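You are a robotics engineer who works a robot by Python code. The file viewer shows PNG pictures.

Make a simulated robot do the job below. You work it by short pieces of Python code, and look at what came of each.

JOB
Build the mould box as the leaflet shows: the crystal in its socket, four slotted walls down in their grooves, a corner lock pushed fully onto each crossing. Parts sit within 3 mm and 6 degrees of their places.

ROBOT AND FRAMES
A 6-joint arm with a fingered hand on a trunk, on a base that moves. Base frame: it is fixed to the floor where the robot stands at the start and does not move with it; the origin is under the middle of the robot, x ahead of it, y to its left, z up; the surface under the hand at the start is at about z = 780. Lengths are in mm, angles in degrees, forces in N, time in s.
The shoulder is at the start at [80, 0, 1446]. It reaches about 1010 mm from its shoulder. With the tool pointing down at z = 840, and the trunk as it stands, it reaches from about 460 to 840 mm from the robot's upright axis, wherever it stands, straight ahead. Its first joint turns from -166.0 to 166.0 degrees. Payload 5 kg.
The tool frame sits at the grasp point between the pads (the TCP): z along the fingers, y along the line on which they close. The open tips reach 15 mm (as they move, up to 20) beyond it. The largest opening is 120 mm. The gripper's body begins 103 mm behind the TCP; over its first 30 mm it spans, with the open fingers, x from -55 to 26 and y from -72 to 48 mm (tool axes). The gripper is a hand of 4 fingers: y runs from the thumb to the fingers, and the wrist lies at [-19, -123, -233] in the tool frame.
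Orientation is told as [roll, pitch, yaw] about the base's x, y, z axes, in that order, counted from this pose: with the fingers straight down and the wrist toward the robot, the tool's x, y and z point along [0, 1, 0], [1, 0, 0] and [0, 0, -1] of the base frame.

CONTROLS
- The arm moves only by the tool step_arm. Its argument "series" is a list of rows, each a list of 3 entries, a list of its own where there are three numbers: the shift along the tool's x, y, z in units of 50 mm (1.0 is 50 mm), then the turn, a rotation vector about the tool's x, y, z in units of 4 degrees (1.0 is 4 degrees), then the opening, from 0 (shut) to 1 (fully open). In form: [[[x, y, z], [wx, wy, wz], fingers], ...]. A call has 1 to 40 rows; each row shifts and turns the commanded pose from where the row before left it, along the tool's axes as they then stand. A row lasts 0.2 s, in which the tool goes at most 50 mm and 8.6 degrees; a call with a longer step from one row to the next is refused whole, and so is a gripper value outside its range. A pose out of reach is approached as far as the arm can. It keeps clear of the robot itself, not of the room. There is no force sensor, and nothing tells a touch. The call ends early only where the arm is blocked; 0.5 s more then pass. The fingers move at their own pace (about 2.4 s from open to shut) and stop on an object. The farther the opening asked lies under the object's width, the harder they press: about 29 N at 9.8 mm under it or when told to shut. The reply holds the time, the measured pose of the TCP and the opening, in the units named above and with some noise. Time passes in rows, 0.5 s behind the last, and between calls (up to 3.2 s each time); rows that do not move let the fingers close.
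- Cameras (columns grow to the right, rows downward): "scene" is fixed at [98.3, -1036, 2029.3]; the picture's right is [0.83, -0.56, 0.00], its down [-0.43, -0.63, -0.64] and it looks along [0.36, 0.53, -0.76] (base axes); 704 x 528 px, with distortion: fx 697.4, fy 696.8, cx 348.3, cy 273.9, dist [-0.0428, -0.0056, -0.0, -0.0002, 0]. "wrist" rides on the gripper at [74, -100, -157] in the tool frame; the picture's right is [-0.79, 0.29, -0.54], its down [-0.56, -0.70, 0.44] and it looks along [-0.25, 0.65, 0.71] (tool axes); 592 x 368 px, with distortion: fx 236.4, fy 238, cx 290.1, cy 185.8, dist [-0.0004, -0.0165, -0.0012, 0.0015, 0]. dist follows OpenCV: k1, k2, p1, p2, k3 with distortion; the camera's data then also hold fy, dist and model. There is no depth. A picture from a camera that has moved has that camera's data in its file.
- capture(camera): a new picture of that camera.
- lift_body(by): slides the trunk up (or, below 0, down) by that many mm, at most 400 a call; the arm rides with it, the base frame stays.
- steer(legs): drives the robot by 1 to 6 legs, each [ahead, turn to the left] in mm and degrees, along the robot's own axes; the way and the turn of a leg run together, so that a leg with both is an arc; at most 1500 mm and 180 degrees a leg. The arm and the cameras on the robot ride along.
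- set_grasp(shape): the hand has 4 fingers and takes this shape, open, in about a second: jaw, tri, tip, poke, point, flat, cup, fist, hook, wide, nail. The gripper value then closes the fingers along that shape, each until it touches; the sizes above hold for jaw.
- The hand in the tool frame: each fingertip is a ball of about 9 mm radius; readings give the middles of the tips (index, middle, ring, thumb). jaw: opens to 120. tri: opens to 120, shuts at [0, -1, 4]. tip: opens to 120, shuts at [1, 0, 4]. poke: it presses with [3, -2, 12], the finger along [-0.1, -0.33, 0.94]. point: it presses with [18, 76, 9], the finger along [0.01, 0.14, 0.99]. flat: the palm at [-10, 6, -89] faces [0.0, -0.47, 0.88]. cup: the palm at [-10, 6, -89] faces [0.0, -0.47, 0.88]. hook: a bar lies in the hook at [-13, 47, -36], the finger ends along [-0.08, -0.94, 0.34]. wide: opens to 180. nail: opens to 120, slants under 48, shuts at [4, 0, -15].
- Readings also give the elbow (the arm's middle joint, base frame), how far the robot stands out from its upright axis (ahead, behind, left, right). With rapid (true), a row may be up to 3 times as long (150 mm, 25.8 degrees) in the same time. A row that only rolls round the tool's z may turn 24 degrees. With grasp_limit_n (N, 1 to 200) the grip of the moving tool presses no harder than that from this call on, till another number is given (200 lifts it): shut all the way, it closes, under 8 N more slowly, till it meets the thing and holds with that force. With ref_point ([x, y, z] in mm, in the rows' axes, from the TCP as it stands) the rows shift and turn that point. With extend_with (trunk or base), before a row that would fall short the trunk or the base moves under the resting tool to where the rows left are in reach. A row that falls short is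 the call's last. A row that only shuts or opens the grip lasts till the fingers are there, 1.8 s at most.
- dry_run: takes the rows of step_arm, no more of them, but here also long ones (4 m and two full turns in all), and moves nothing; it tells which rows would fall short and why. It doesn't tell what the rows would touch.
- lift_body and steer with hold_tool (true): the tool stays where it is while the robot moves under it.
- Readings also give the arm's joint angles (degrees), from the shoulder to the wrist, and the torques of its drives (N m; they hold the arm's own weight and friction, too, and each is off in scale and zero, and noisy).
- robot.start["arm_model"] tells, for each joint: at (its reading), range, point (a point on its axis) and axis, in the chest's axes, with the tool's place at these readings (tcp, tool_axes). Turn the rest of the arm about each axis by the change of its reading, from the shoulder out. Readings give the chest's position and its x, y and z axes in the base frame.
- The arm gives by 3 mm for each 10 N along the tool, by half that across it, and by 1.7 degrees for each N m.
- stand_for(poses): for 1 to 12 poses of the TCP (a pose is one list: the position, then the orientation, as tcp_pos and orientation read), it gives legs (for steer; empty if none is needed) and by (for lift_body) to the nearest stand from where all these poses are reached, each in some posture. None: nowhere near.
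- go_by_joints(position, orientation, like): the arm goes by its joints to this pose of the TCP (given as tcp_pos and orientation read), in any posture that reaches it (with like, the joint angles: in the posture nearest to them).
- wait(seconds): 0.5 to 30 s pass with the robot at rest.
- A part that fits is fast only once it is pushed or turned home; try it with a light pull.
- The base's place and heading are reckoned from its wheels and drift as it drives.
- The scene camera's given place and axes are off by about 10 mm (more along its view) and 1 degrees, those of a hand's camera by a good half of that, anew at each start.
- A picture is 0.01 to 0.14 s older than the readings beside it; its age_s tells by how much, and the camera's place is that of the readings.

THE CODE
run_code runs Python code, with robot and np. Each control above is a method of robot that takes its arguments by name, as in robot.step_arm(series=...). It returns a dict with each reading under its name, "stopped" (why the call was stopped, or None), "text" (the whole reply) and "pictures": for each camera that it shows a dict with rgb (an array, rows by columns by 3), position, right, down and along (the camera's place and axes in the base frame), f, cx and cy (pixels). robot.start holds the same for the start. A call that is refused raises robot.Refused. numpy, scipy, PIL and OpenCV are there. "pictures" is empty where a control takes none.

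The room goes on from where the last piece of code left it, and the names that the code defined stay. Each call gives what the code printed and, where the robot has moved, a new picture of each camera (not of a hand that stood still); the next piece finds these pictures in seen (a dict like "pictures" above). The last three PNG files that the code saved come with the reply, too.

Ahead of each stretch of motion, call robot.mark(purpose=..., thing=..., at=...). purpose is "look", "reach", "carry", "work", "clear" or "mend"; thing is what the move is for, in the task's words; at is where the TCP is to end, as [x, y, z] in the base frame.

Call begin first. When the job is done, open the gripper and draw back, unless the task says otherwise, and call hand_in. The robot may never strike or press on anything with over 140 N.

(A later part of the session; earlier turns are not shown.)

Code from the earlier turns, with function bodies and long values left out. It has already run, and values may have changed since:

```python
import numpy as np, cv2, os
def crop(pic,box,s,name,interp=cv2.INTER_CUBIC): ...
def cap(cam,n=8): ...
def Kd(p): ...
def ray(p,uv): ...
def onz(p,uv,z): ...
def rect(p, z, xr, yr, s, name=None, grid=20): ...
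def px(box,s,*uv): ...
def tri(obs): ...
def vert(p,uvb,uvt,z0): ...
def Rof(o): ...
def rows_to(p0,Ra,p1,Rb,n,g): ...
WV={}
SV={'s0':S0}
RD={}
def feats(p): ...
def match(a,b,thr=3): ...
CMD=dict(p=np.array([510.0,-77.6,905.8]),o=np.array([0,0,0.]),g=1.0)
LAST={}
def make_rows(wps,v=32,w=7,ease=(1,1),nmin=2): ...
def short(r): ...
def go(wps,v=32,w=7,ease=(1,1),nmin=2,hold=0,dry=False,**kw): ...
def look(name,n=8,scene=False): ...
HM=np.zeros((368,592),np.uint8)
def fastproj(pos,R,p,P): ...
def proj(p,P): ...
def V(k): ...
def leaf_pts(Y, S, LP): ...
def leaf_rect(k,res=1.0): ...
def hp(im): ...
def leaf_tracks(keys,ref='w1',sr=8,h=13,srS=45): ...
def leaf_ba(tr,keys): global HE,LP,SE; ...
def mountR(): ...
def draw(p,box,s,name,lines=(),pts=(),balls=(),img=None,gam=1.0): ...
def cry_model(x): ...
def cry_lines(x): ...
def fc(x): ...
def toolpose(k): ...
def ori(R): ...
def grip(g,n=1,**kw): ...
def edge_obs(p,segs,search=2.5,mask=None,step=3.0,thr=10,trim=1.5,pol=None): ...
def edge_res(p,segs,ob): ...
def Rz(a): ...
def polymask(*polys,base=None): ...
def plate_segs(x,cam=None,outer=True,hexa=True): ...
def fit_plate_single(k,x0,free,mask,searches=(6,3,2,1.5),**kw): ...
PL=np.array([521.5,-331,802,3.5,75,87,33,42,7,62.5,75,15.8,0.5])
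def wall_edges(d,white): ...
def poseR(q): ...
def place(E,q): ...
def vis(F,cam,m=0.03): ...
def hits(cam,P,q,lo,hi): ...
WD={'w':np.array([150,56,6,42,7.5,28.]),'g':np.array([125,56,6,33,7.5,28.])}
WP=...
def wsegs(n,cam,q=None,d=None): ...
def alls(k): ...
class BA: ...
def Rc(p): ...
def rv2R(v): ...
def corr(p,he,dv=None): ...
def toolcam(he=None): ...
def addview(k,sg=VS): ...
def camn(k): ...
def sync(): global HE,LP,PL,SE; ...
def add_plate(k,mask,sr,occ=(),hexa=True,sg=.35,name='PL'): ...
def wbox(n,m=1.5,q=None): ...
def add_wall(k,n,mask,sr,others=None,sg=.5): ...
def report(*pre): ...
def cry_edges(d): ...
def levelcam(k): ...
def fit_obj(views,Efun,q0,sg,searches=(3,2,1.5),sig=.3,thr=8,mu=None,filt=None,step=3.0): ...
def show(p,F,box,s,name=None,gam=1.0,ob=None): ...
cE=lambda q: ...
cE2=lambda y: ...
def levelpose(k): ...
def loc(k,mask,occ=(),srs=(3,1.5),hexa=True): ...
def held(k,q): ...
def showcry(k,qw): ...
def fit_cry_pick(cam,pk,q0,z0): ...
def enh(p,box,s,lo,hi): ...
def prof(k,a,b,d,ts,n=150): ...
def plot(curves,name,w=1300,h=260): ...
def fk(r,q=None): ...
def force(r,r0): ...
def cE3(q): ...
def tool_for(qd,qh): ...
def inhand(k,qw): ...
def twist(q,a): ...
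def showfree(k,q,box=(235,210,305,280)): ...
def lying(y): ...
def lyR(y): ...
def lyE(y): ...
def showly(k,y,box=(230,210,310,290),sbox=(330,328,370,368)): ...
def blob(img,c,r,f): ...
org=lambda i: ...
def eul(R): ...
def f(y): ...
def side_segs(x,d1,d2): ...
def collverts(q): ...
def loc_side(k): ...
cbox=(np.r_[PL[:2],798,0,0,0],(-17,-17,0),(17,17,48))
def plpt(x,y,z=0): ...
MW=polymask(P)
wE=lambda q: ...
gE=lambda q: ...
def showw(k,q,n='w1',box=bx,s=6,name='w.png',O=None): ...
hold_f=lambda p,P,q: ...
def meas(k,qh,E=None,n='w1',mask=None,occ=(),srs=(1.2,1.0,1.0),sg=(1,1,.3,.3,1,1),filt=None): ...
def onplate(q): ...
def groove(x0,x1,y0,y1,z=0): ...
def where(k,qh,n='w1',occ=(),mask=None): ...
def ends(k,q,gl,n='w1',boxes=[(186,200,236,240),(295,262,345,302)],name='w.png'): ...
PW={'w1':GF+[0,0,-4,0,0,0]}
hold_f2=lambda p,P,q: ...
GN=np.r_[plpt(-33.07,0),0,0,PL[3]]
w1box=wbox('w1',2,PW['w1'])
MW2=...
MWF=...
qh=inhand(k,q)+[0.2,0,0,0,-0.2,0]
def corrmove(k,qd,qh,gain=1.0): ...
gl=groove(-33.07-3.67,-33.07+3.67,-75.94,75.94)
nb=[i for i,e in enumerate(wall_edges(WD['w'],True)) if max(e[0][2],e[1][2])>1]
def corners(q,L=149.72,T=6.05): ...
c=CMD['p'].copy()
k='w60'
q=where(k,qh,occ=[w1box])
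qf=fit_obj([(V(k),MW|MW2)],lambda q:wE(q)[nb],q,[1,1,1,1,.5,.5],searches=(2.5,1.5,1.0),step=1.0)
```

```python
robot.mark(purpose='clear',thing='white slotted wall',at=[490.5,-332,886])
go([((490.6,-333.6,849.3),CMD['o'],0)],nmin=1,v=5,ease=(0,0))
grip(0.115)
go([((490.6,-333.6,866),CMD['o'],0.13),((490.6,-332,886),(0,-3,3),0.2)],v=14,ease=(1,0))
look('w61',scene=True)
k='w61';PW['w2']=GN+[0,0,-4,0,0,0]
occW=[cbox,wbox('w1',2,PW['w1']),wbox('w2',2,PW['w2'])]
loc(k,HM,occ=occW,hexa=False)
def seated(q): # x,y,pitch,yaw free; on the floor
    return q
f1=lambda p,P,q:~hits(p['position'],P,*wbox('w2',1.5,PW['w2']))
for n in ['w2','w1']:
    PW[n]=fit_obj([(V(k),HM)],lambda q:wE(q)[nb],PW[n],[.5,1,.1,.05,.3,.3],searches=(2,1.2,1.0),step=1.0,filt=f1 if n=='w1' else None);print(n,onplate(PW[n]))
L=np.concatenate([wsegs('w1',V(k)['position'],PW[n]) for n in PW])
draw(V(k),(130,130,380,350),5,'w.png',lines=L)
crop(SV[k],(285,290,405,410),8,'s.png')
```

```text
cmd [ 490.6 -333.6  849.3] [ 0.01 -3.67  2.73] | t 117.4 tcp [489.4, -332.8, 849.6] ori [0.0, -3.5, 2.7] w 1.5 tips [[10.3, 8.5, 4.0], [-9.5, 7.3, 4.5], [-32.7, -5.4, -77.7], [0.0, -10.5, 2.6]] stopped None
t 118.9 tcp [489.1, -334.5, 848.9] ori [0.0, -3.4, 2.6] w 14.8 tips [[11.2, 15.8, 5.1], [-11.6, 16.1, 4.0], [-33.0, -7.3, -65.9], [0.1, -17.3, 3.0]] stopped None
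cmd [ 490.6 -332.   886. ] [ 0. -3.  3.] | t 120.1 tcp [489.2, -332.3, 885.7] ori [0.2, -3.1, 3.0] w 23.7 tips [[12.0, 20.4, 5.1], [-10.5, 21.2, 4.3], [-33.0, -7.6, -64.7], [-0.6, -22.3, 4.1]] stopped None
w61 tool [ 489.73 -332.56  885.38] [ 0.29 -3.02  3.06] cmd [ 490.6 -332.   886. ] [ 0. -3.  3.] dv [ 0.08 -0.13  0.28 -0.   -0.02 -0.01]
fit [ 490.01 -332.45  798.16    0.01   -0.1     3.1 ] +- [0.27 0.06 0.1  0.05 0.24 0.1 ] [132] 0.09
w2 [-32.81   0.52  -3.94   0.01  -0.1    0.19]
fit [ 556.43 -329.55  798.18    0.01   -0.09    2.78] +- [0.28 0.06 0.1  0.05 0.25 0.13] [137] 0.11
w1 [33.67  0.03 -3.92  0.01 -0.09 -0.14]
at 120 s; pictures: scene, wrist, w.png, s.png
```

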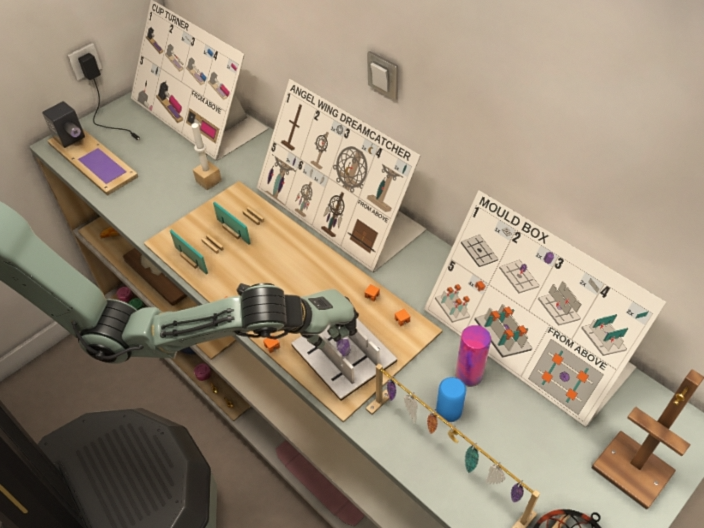

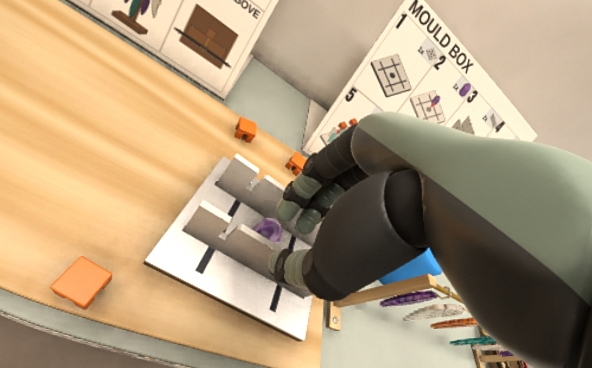

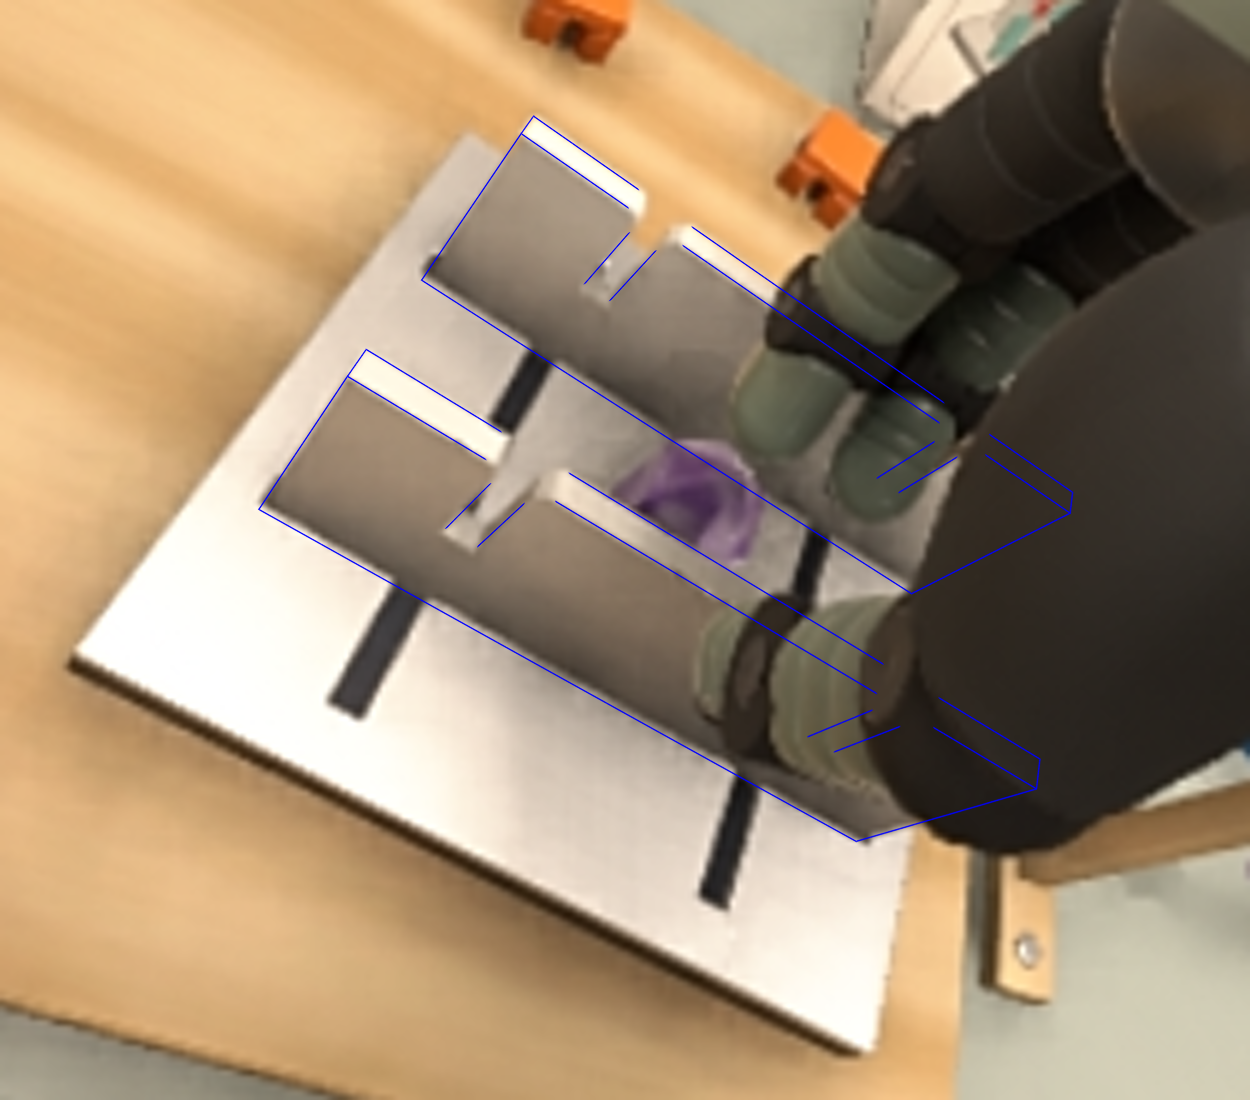

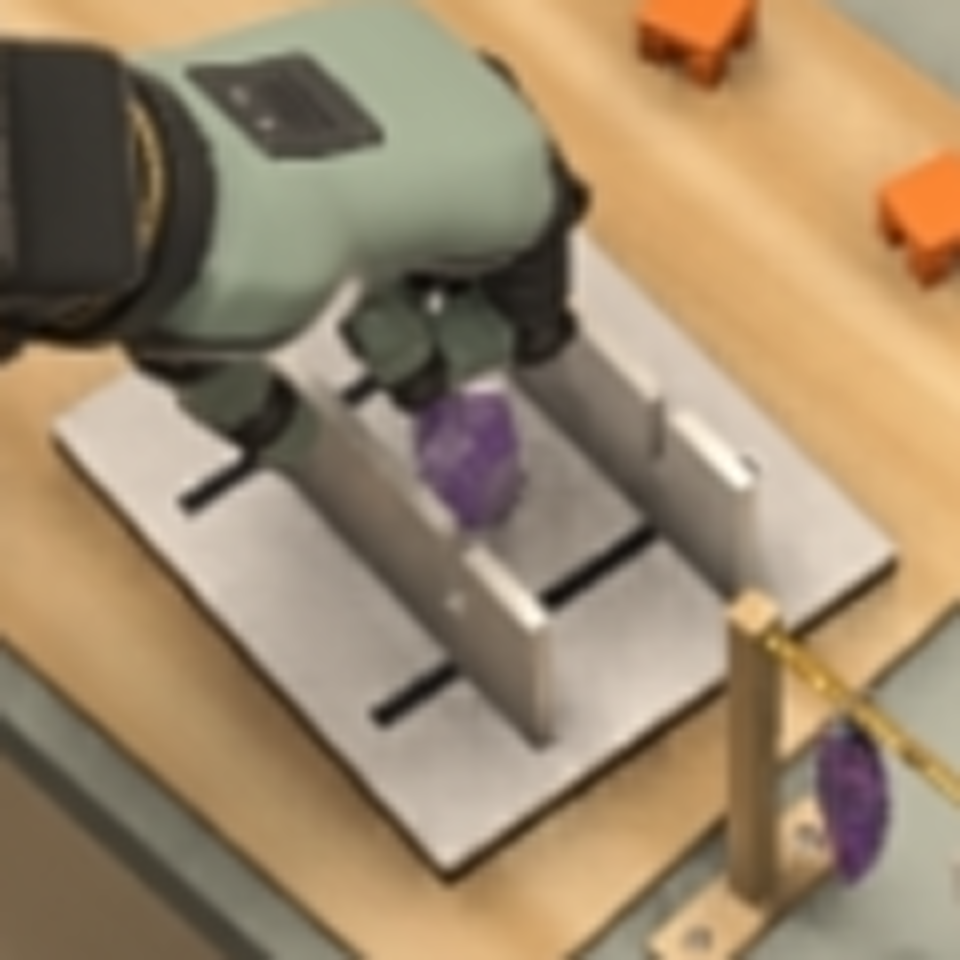

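```python
q=WP['g1'];tgt=np.array([q[0]-1.0,q[1],840.])
robot.mark(purpose='reach',thing='green slotted wall',at=tgt.round(1).tolist())
go([((498,-140,905),6.5,0.24),((508,88,888),9.6,0.25),((tgt[0],q[1],864),9.9,0.25),(tgt,9.9,0.25)],v=36)
look('w62')
k='w62'
print(inhand(k,WP['g1']))
hold_f3=lambda p,P,q:~hits(p['position'],P,WP['g1'],(-14,-33,-1),(14,33,9))
qa=fit_obj([(V(k),HM)],gE,WP['g1'],[2,2,2,1,1,1],searches=(2.5,1.5,1.0),step=1.0,filt=hold_f3);qi=inhand(k,qa);print(qi)
showw(k,qa,'g1')
if abs(qi[0])<2.5 and abs(qi[1])<4:
    grip(0.0,grasp_limit_n=25);look('w63')
    qb=fit_obj([(V('w63'),MW|MW2)],gE,held('w63',qi+[-0.4,0,0,0,2.3,0]),[1,1,1,1,1,1],searches=(2,1.5,1.0,1.0),step=1.0,filt=hold_f3);print('w63',inhand('w63',qb));showw('w63',qb,'g1',name='w2.png')
```

```text
cmd [508.57 127.12 840.  ] [0.  0.  9.9] | t 124.0 tcp [503.5, 127.0, 840.4] ori [-0.1, 0.2, 9.9] w 30.2 tips [[11.1, 23.8, 5.2], [-10.9, 24.1, 3.5], [-33.0, -7.6, -64.7], [-1.1, -25.7, 3.1]] stopped None
[  5.66  -0.7  -51.11   0.03  -0.3   -0.1 ]
fit [508.92 127.07 787.18  -0.19  -0.25   9.56] +- [0.25 0.09 0.48 0.11 0.13 0.17] [202] 0.09
[  5.02  -0.63 -52.05  -0.16  -0.48  -0.41]
at 124 s; pictures: scene, wrist, w.png
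```

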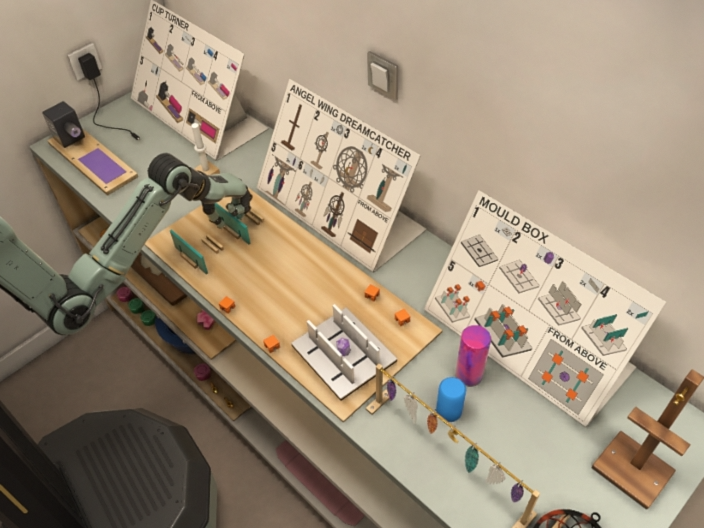

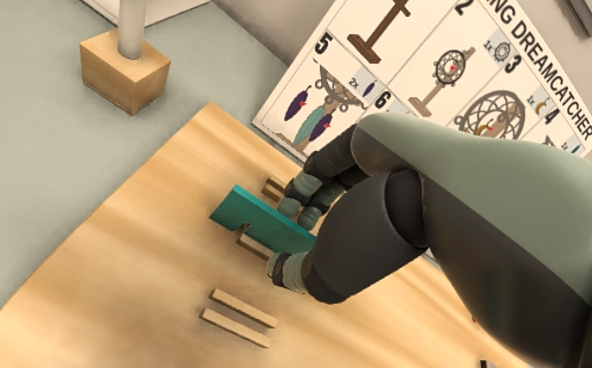

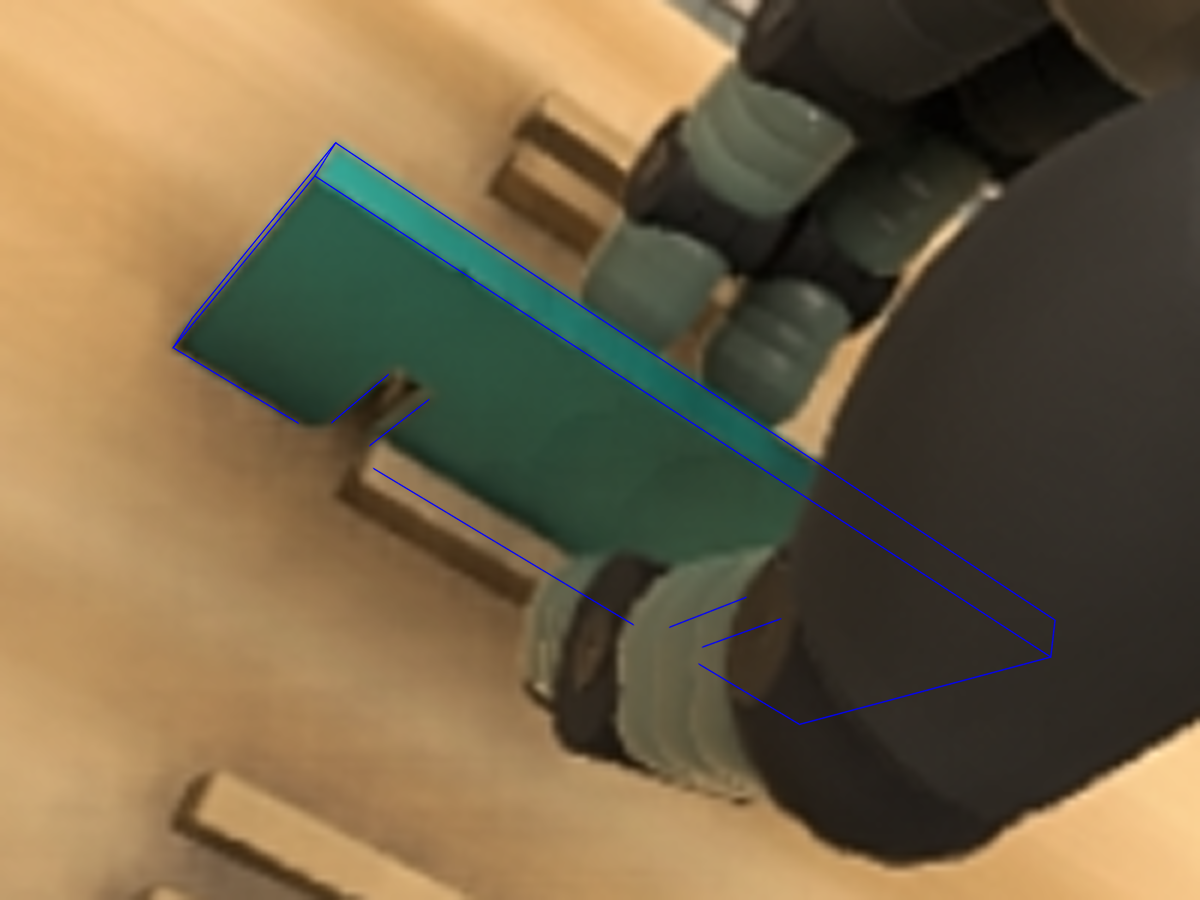

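```python
print(LAST['r']['text'])
look('w62b');print(toolpose('w62b')[0],toolpose('w62')[0])
for k in ['w45','w54','w61','w62']: print(k,RD[k]['tcp_pos'],np.round(RD[k]['joint angles'] if 'joint angles' in RD[k] else 0,1),np.round(RD[k]['joint torques'],1))
print(list(LAST['r'].keys()))
```

```text
t: 124.0
tcp_pos: [503.5, 127.0, 840.4]
orientation: [-0.1, 0.2, 9.9]
gripper_width: 30.2
shape: tri
fingertips: [[11.1, 23.8, 5.2], [-10.9, 24.1, 3.5], [-33.0, -7.6, -64.7], [-1.1, -25.7, 3.1]]
joint angles: [-12.6, 6.5, 0.0, 113.4, -1.7, -83.2, 2.3]
joint torques: [0.22, 13.62, 0.95, 7.97, -0.02, 1.66, 0.1]
elbow: [80.6, 18.4, 937.8]
joints allow a turn about the tool's z of: [80.0, -90.0]
trunk travel left (down, up): [-615.0, 225.0]
robot x, y, heading: [-82.2, -0.9, -0.0]
stands out: [660.0, 296.0, 338.0, 338.0]
chest position: [-80.3, 0.7, 1338.6]
chest axes: [[1.0, 0.0005, -0.0001], [-0.0005, 1.0, -0.0002], [0.0001, 0.0002, 1.0]]
[504.07 126.89 839.24] [504.07 126.89 839.24]
w45 [574.6, 138.8, 839.5] [-12.1  15.7   0.  100.8  -1.4 -79.5   1.8] [ 1.7 18.6  0.   8.7  0.   1.6  0.1]
w54 [447.6, 116.2, 840.6] [-12.9  -1.5   0.  122.7  -2.1 -84.1   2.7] [ 1.2 10.9  0.7  8.1  0.   1.7  0. ]
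w61 [489.2, -332.3, 885.7] [ 45.2  22.6   0.   97.   28.8 -90.4 -40.3] [ 1.1 21.6  0.   7.1  0.9  1.2  0.1]
w62 [503.5, 127.0, 840.4] [-12.6   6.5   0.  113.4  -1.7 -83.2   2.3] [ 0.2 13.6  1.   8.  -0.   1.7  0.1]
['stopped', 'text', 't', 'tcp_pos', 'orientation', 'gripper_width', 'shape', 'fingertips', 'joint angles', 'joint torques', 'elbow', "joints allow a turn about the tool's z of", 'trunk travel left (down, up)', 'robot x, y, heading', 'stands out', 'chest position', 'chest axes', 'pictures']
at 124 s; pictures: none, as the robot has not moved
```

```python
go([(CMD['p']+[4.6,0.2,0],9.9,0.2)],nmin=2,v=8)
look('w62c');k='w62c'
qa=fit_obj([(V(k),HM)],gE,WP['g1'],[2,2,2,1,1,1],searches=(2.5,1.5,1.0),step=1.0,filt=hold_f3);qi=inhand(k,qa);print(qi)
if abs(qi[0]-0.3)<1.8 and abs(qi[1])<4:
    grip(0.0,grasp_limit_n=25);look('w63')
    qb=fit_obj([(V('w63'),MW|MW2)],gE,held('w63',qi+[-0.4,0,0,0,2.3,0]),[1,1,1,1,1,1],searches=(2,1.5,1.0,1.0),step=1.0,filt=hold_f3);print('w63',inhand('w63',qb));showw('w63',qb,'g1',name='w2.png')
```

```text
cmd [513.17 127.32 840.  ] [0.  0.  9.9] | t 125.1 tcp [510.7, 127.7, 838.9] ori [-0.1, 0.1, 9.9] w 26.5 tips [[10.8, 19.5, 3.9], [-11.5, 19.4, 4.2], [-33.2, -8.4, -67.3], [0.5, -17.6, 1.7]] stopped None
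fit [509.82 127.13 788.47  -0.13  -0.11   9.73] +- [0.24 0.08 0.47 0.11 0.13 0.16] [205] 0.09
[ -0.87   0.52 -51.12  -0.06  -0.34  -0.33]
t 126.6 tcp [510.8, 127.7, 838.7] ori [-0.1, 0.1, 9.9] w 2.6 tips [[11.3, 8.9, 5.2], [-11.7, 8.8, 5.1], [-32.8, -7.5, -68.5], [-0.4, -10.8, 2.6]] stopped None
fit [509.34 126.9  789.12  -0.01   1.68   9.14] +- [0.15 0.07 0.31 0.1  0.1  0.07] [284] 0.08
w63 [ -1.42   0.45 -50.23   0.05   1.43  -0.91]
at 127 s; pictures: scene, wrist, w2.png
```

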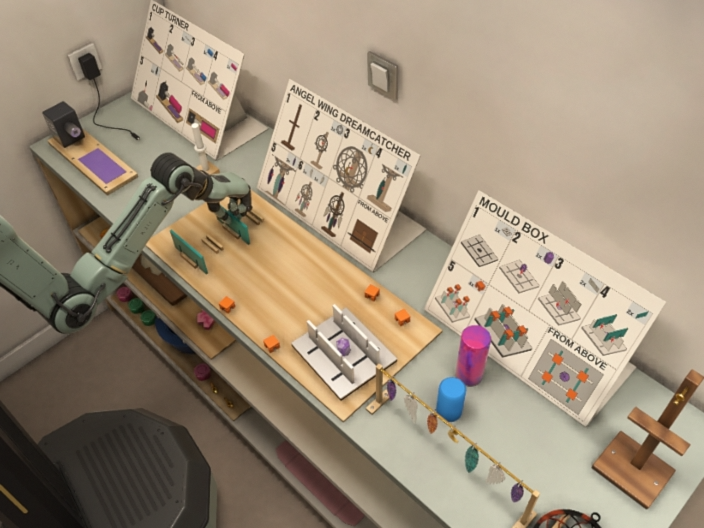

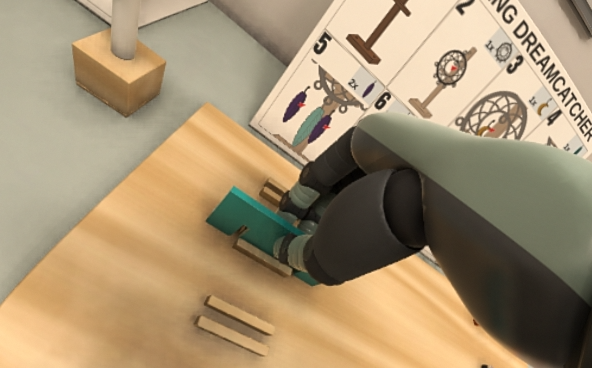

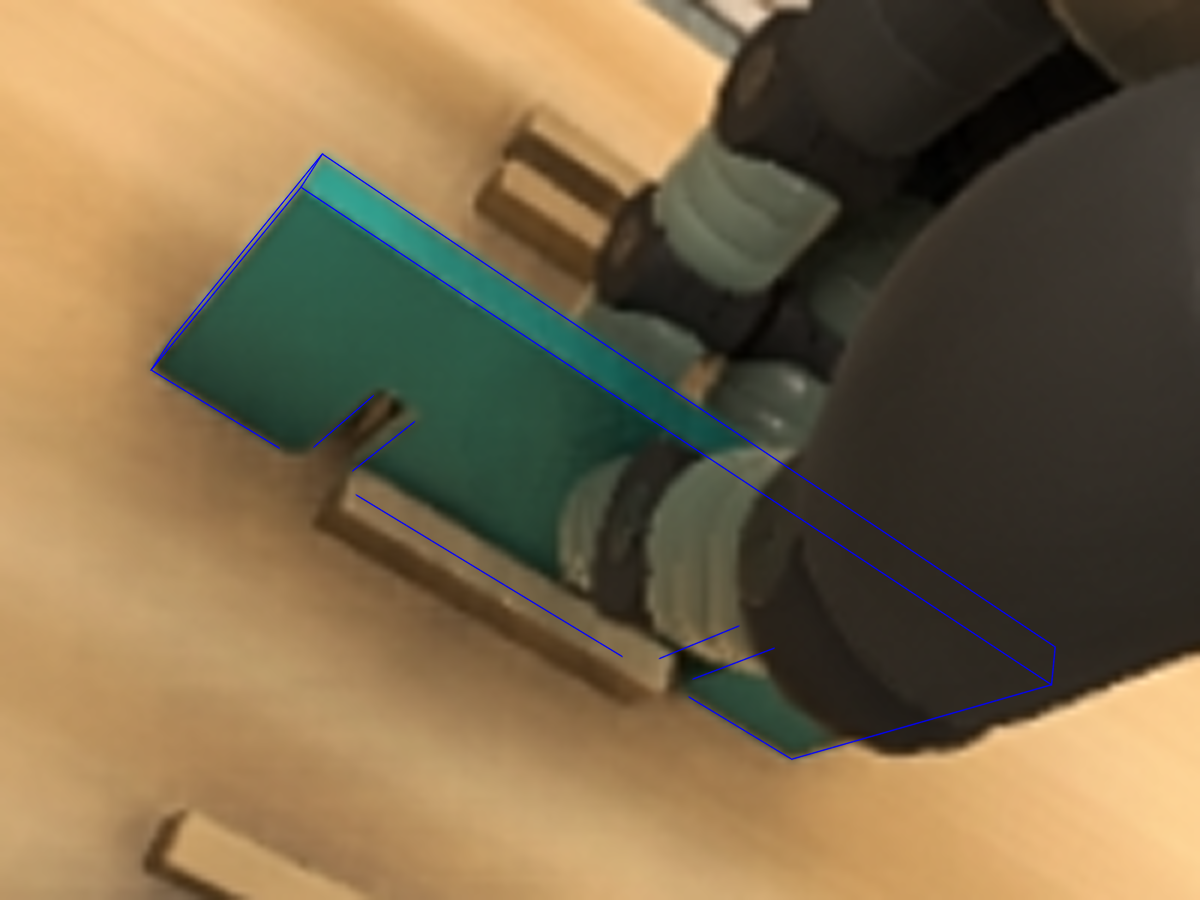

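```python
qh=inhand('w63',qb)+[-0.6,0,0,0,0.8,0.2]
GR=np.r_[plpt(0.2,-41.9),0,0,PL[3]-90]
p,o=tool_for(GR+[0,0,56+12,0,0,0],qh);print(p,o)
s=CMD['p'].copy()
W=[(s+[0,0,26],9.9,0),(s+[0,-25,62],(0,-0.2,5),0),((518,-140,945),(0,-1.2,-45),0),(p+[-1,30,20],(o[0],o[1],-84),0),(p,o,0)]
go(W,v=32,w=6.5,dry=True)
```

```text
[ 524.76 -373.22  920.37] [ -0.08  -2.23 -86.37]
every row is in reach
fingertips at the last pose, as now bent (base frame): [[535.0, -382.0, 916.0], [512.0, -383.0, 916.0], [490.0, -365.0, 989.0], [523.0, -363.0, 917.0]]
at 127 s; pictures: scene, wrist
```

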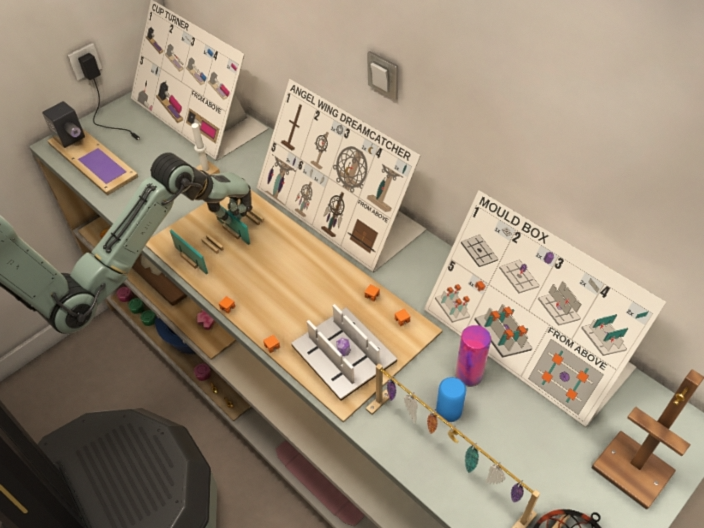

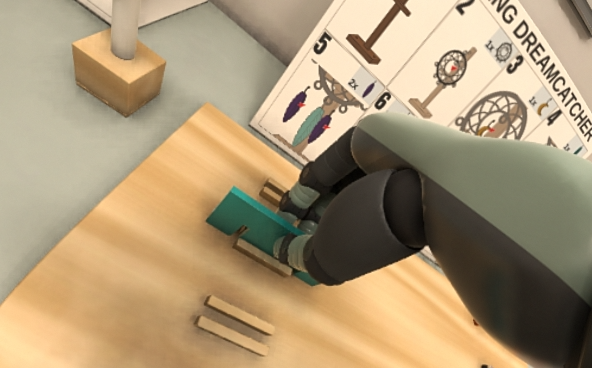

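```python
robot.mark(purpose='carry',thing='green slotted wall',at=(p-[0,0,72]).round(1).tolist())
go(W,v=32,w=6.5,hold=1)
look('w64',scene=True)
k='w64';occW=[cbox,wbox('w1',2,PW['w1']),wbox('w2',2,PW['w2'])]
q=held(k,qh)
L=np.concatenate([wsegs('w1',V(k)['position'],PW[n]) for n in PW]+[wsegs('g1',V(k)['position'],q)])
draw(V(k),(130,150,380,368),5,'w.png',lines=L)
crop(SV[k],(285,280,405,410),8,'s.png');print(LAST['r']['joint angles'])
```

```text
cmd [ 524.76 -373.22  920.37] [ -0.08  -2.23 -86.37] | t 131.2 tcp [523.8, -372.0, 922.5] ori [0.2, -2.0, -86.3] w 0.0 tips [[11.3, 8.9, 5.2], [-9.8, 8.7, 4.2], [-33.7, -5.4, -77.4], [-0.4, -10.8, 2.6]] stopped None
[26.1, 30.9, 0.0, 90.1, -33.3, -97.5, 48.6]
at 131 s; pictures: scene, wrist, w.png, s.png
```

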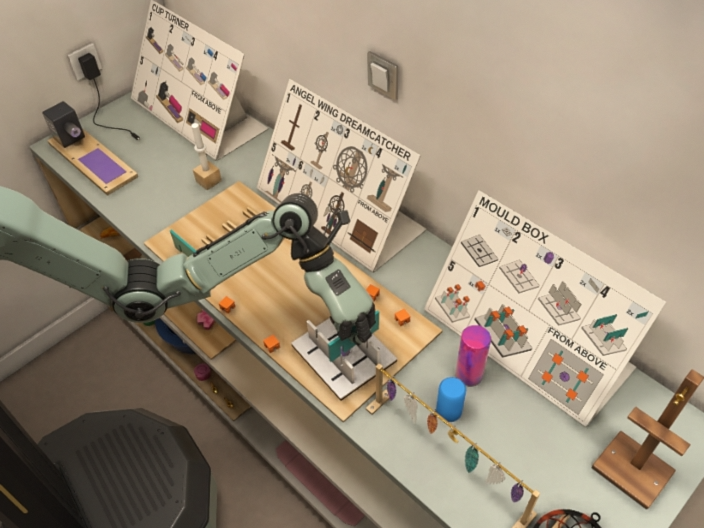

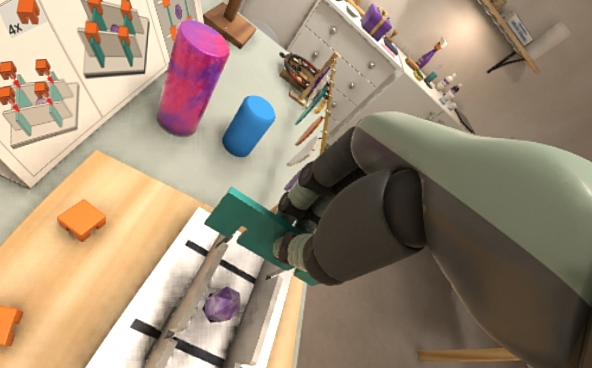

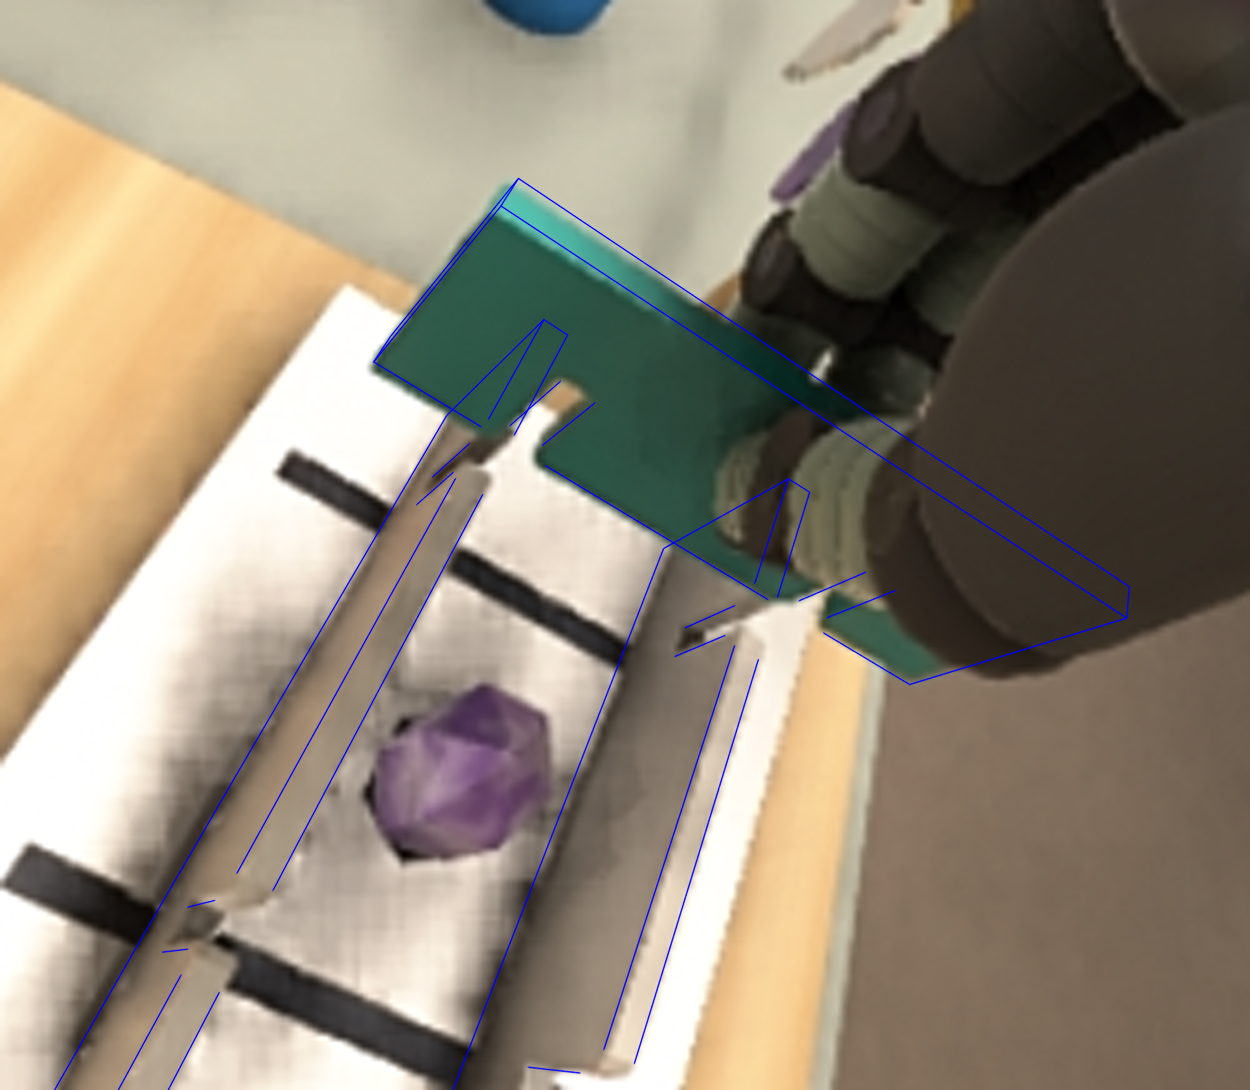

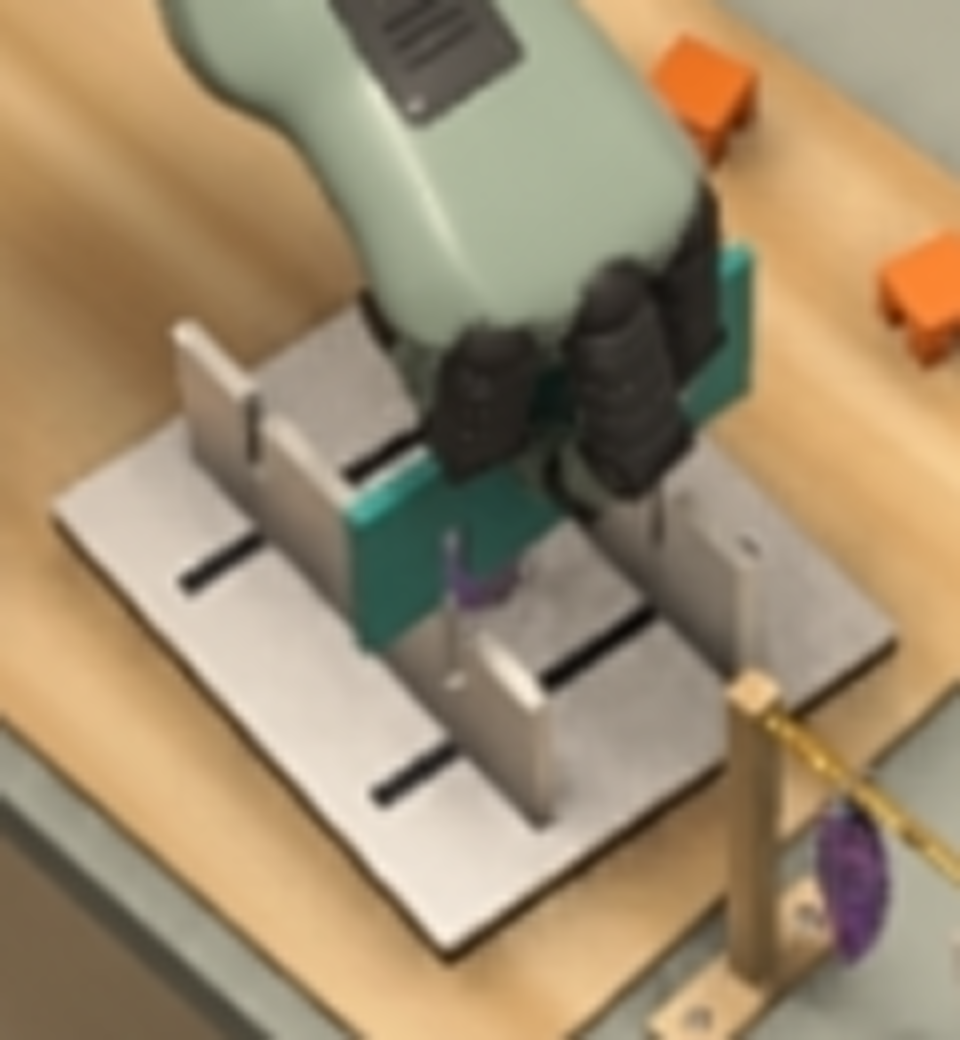

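```python
k='w64';MG=MW|MW2
loc(k,MWF,occ=occW+[wbox('g1',3,held(k,qh))],hexa=False)
q=fit_obj([(V(k),MG)],gE,held(k,qh),[2,2,1,1,2,2],searches=(3,2,1.2,1.0),step=1.0);print(inhand(k,q),onplate(q))
fg=lambda p,P,qq:~hits(p['position'],P,*wbox('g1',2,q))
for n in ['w2','w1']:
    t=fit_obj([(V(k),MWF),(V('w61'),HM)][:1],lambda q:wE(q)[nb],PW[n],[.5,1,.1,.05,.3,.3],searches=(2,1.2,1.0),step=1.0,filt=fg);print(n,onplate(t))
L=np.concatenate([wsegs('w1',V(k)['position'],PW[n]) for n in PW]+[wsegs('g1',V(k)['position'],q)])
draw(V(k),(180,175,340,305),8,'w.png',lines=L)
L=np.concatenate([wsegs('w1',V('S:'+k)['position'],PW[n]) for n in PW]+[wsegs('g1',V('S:'+k)['position'],q)])
draw(V('S:'+k),(305,300,395,390),11,'s.png',lines=L)
crop(WV[k],(0,0,200,190),6,'l.png')
```

```text
w64 tool [ 524.03 -372.81  923.07] [  0.04  -1.89 -86.19] cmd [ 524.76 -373.22  920.37] [ -0.08  -2.23 -86.37] dv [ 0.28  0.63 -0.25  0.07  0.03 -0.04]
fit [ 524.47 -371.67  872.89   -1.02    0.85  -86.29] +- [0.07 0.16 0.33 0.09 0.1  0.07] [319] 0.1
[ -2.77   0.47 -50.11  -1.06   2.74  -0.1 ] [ -0.18 -40.31  70.68  -1.02   0.85 -89.21]
fit [ 490.09 -332.12  798.16    0.01   -0.73    3.24] +- [0.25 0.15 0.1  0.05 0.24 0.08] [186] 0.2
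w2 [-32.5    0.94  -4.06   0.01  -0.73   0.32]
fit [ 556.23 -329.72  798.16    0.01   -0.19    2.9 ] +- [0.22 0.14 0.1  0.05 0.22 0.04] [183] 0.23
w1 [33.69 -0.04 -4.05  0.01 -0.19 -0.01]
at 131 s; pictures: w.png, s.png, l.png
```

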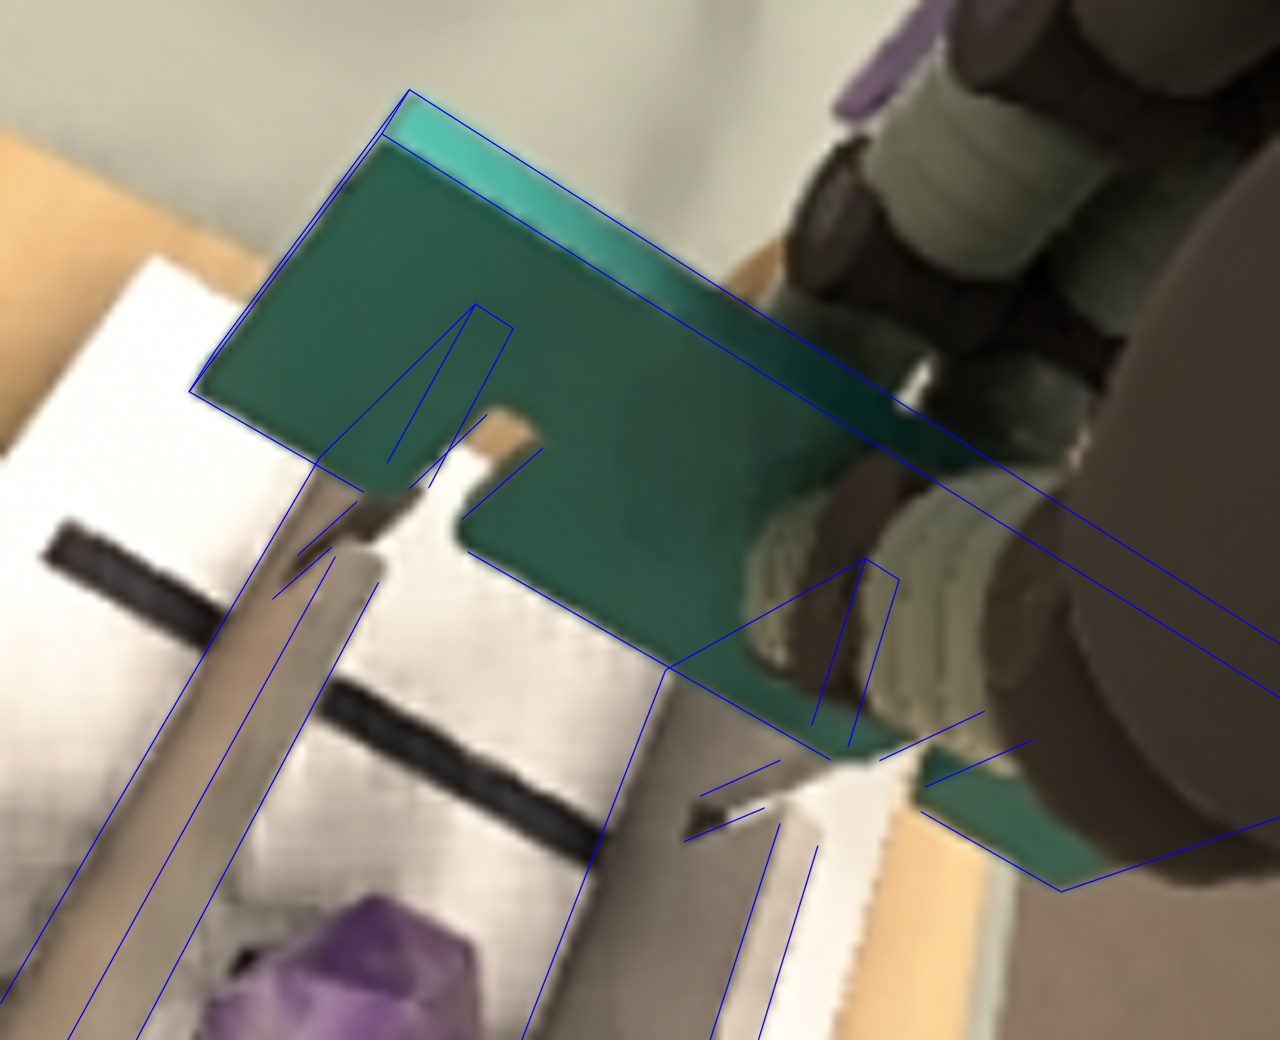

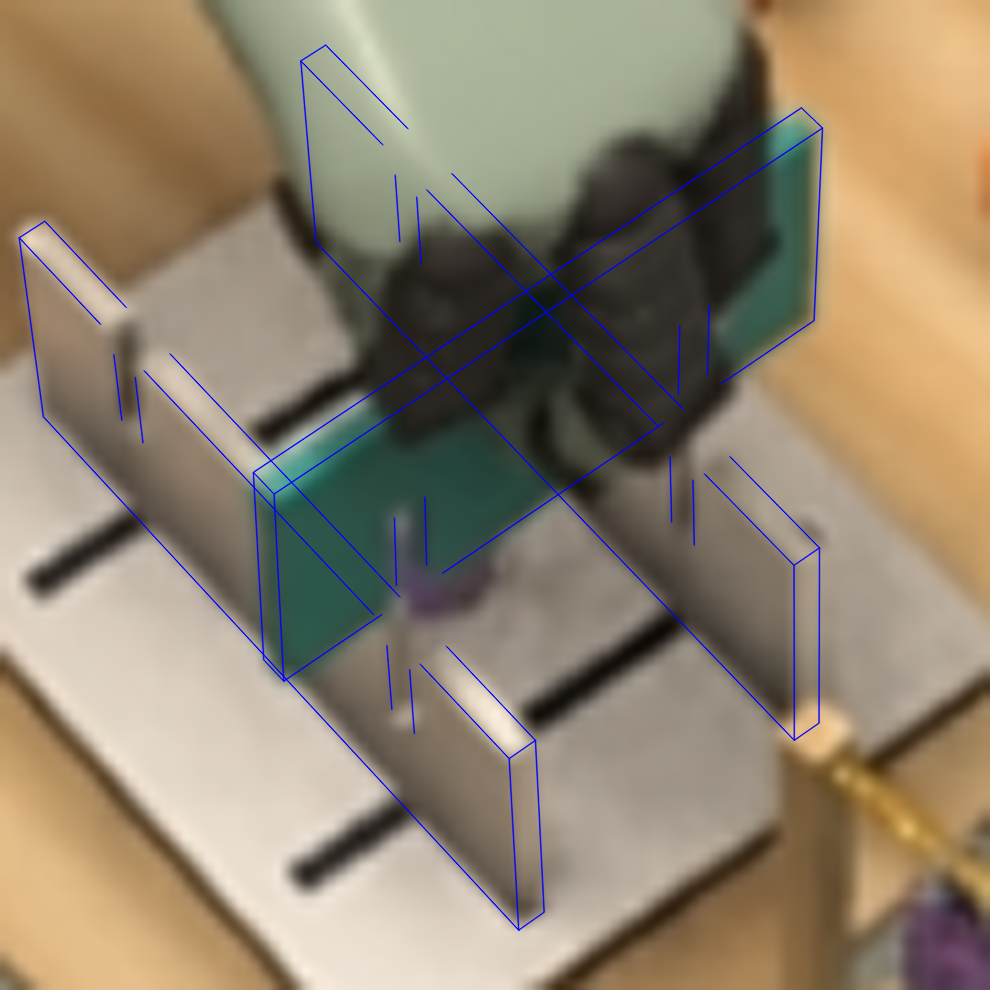

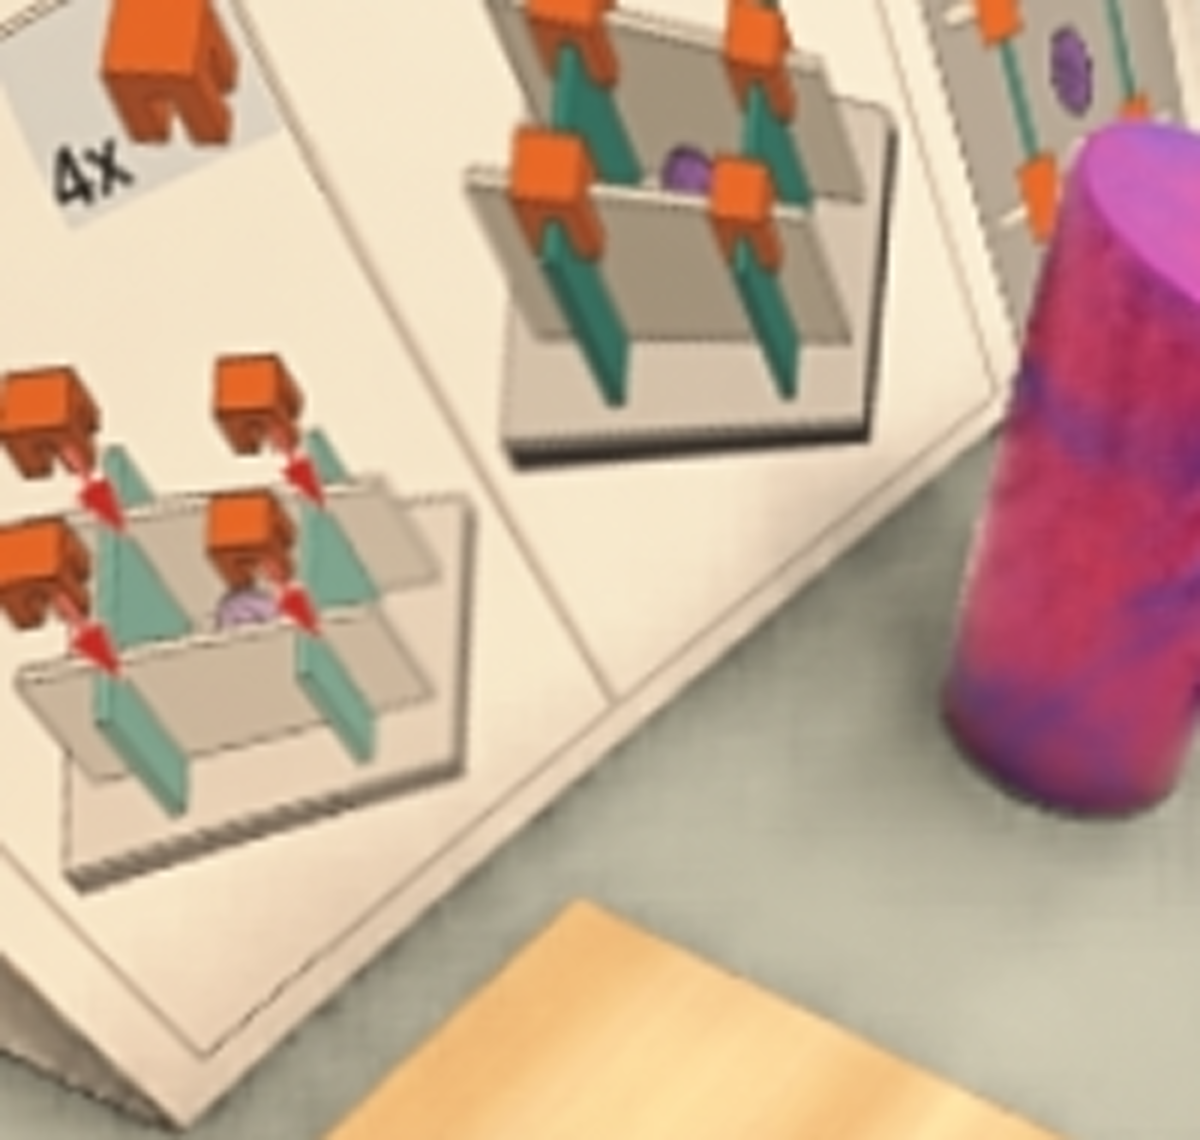

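```python
qh=inhand(k,q)
GR=np.r_[plpt(0.3,-41.8),0,0,PL[3]-90]
def blend(k,qd,qh,a=0.6):
    p,o=tool_for(qd,qh);p2,o2=corrmove(k,qd,qh);return p*(1-a)+p2*a,o*(1-a)+o2*a
p,o=blend(k,GR+[0,0,59,0,0,0],qh);print(p,o)
go([(p,o,0),(p-[0,0,22],o,0)],v=7,w=1,hold=1)
look('w65',scene=True);k='w65';print('F',force(LAST['r'],RD['w64']))
def measg(k,qh,occ,srs=(2,1.2,1.0)):
    loc(k,MWF,occ=list(occ)+[wbox('g1',3,held(k,qh))],hexa=False)
    def f(p,P,q):
        ok=P[:,2]>PL[2]+0.3
        for o in occ: ok&=~hits(p['position'],P,*o)
        return ok
    q=fit_obj([(V(k),MG)],gE,held(k,qh),[1,1,.5,1,1,1],searches=srs,step=1.0,filt=f);print('inhand',inhand(k,q),'plate',onplate(q));return q
def showall(k,q=None,box=(180,175,340,305),s=8,name='w.png',n='g1'):
    c=V(k)['position'];L=[wsegs(m,c,PW[m]) for m in PW]+([wsegs(n,c,q)] if q is not None else [])
    draw(V(k),box,s,name,lines=np.concatenate(L))
q=measg(k,qh,occW);showall(k,q);showall('S:'+k,q,(305,300,395,390),11,'s.png')
```

```text
[ 524.08 -373.81  909.76] [  0.99  -2.95 -87.14]
cmd [ 524.08 -373.81  887.76] [  0.99  -2.95 -87.14] | t 133.1 tcp [522.7, -375.5, 886.4] ori [1.1, -2.8, -86.9] w 0.0 tips [[12.0, 8.2, 4.9], [-9.8, 8.7, 4.2], [-33.7, -5.4, -77.4], [0.8, -10.1, 2.5]] stopped None
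F [ 0.48 -0.76  0.3 ]
w65 tool [ 522.43 -374.83  888.11] [  1.09  -2.76 -86.93] cmd [ 524.08 -373.81  887.76] [  0.99  -2.95 -87.14] dv [ 0.89 -0.15  0.61 -0.01  0.04 -0.05]
fit [ 524.31 -374.19  837.77    0.35    0.17  -86.86] +- [0.07 0.17 0.34 0.09 0.1  0.07] [295] 0.12
inhand [ -2.96   0.96 -50.28  -0.73   2.93   0.01] plate [ -0.32 -42.92  35.54   0.35   0.17 -89.77]
at 133 s; pictures: scene, wrist, w.png, s.png
```

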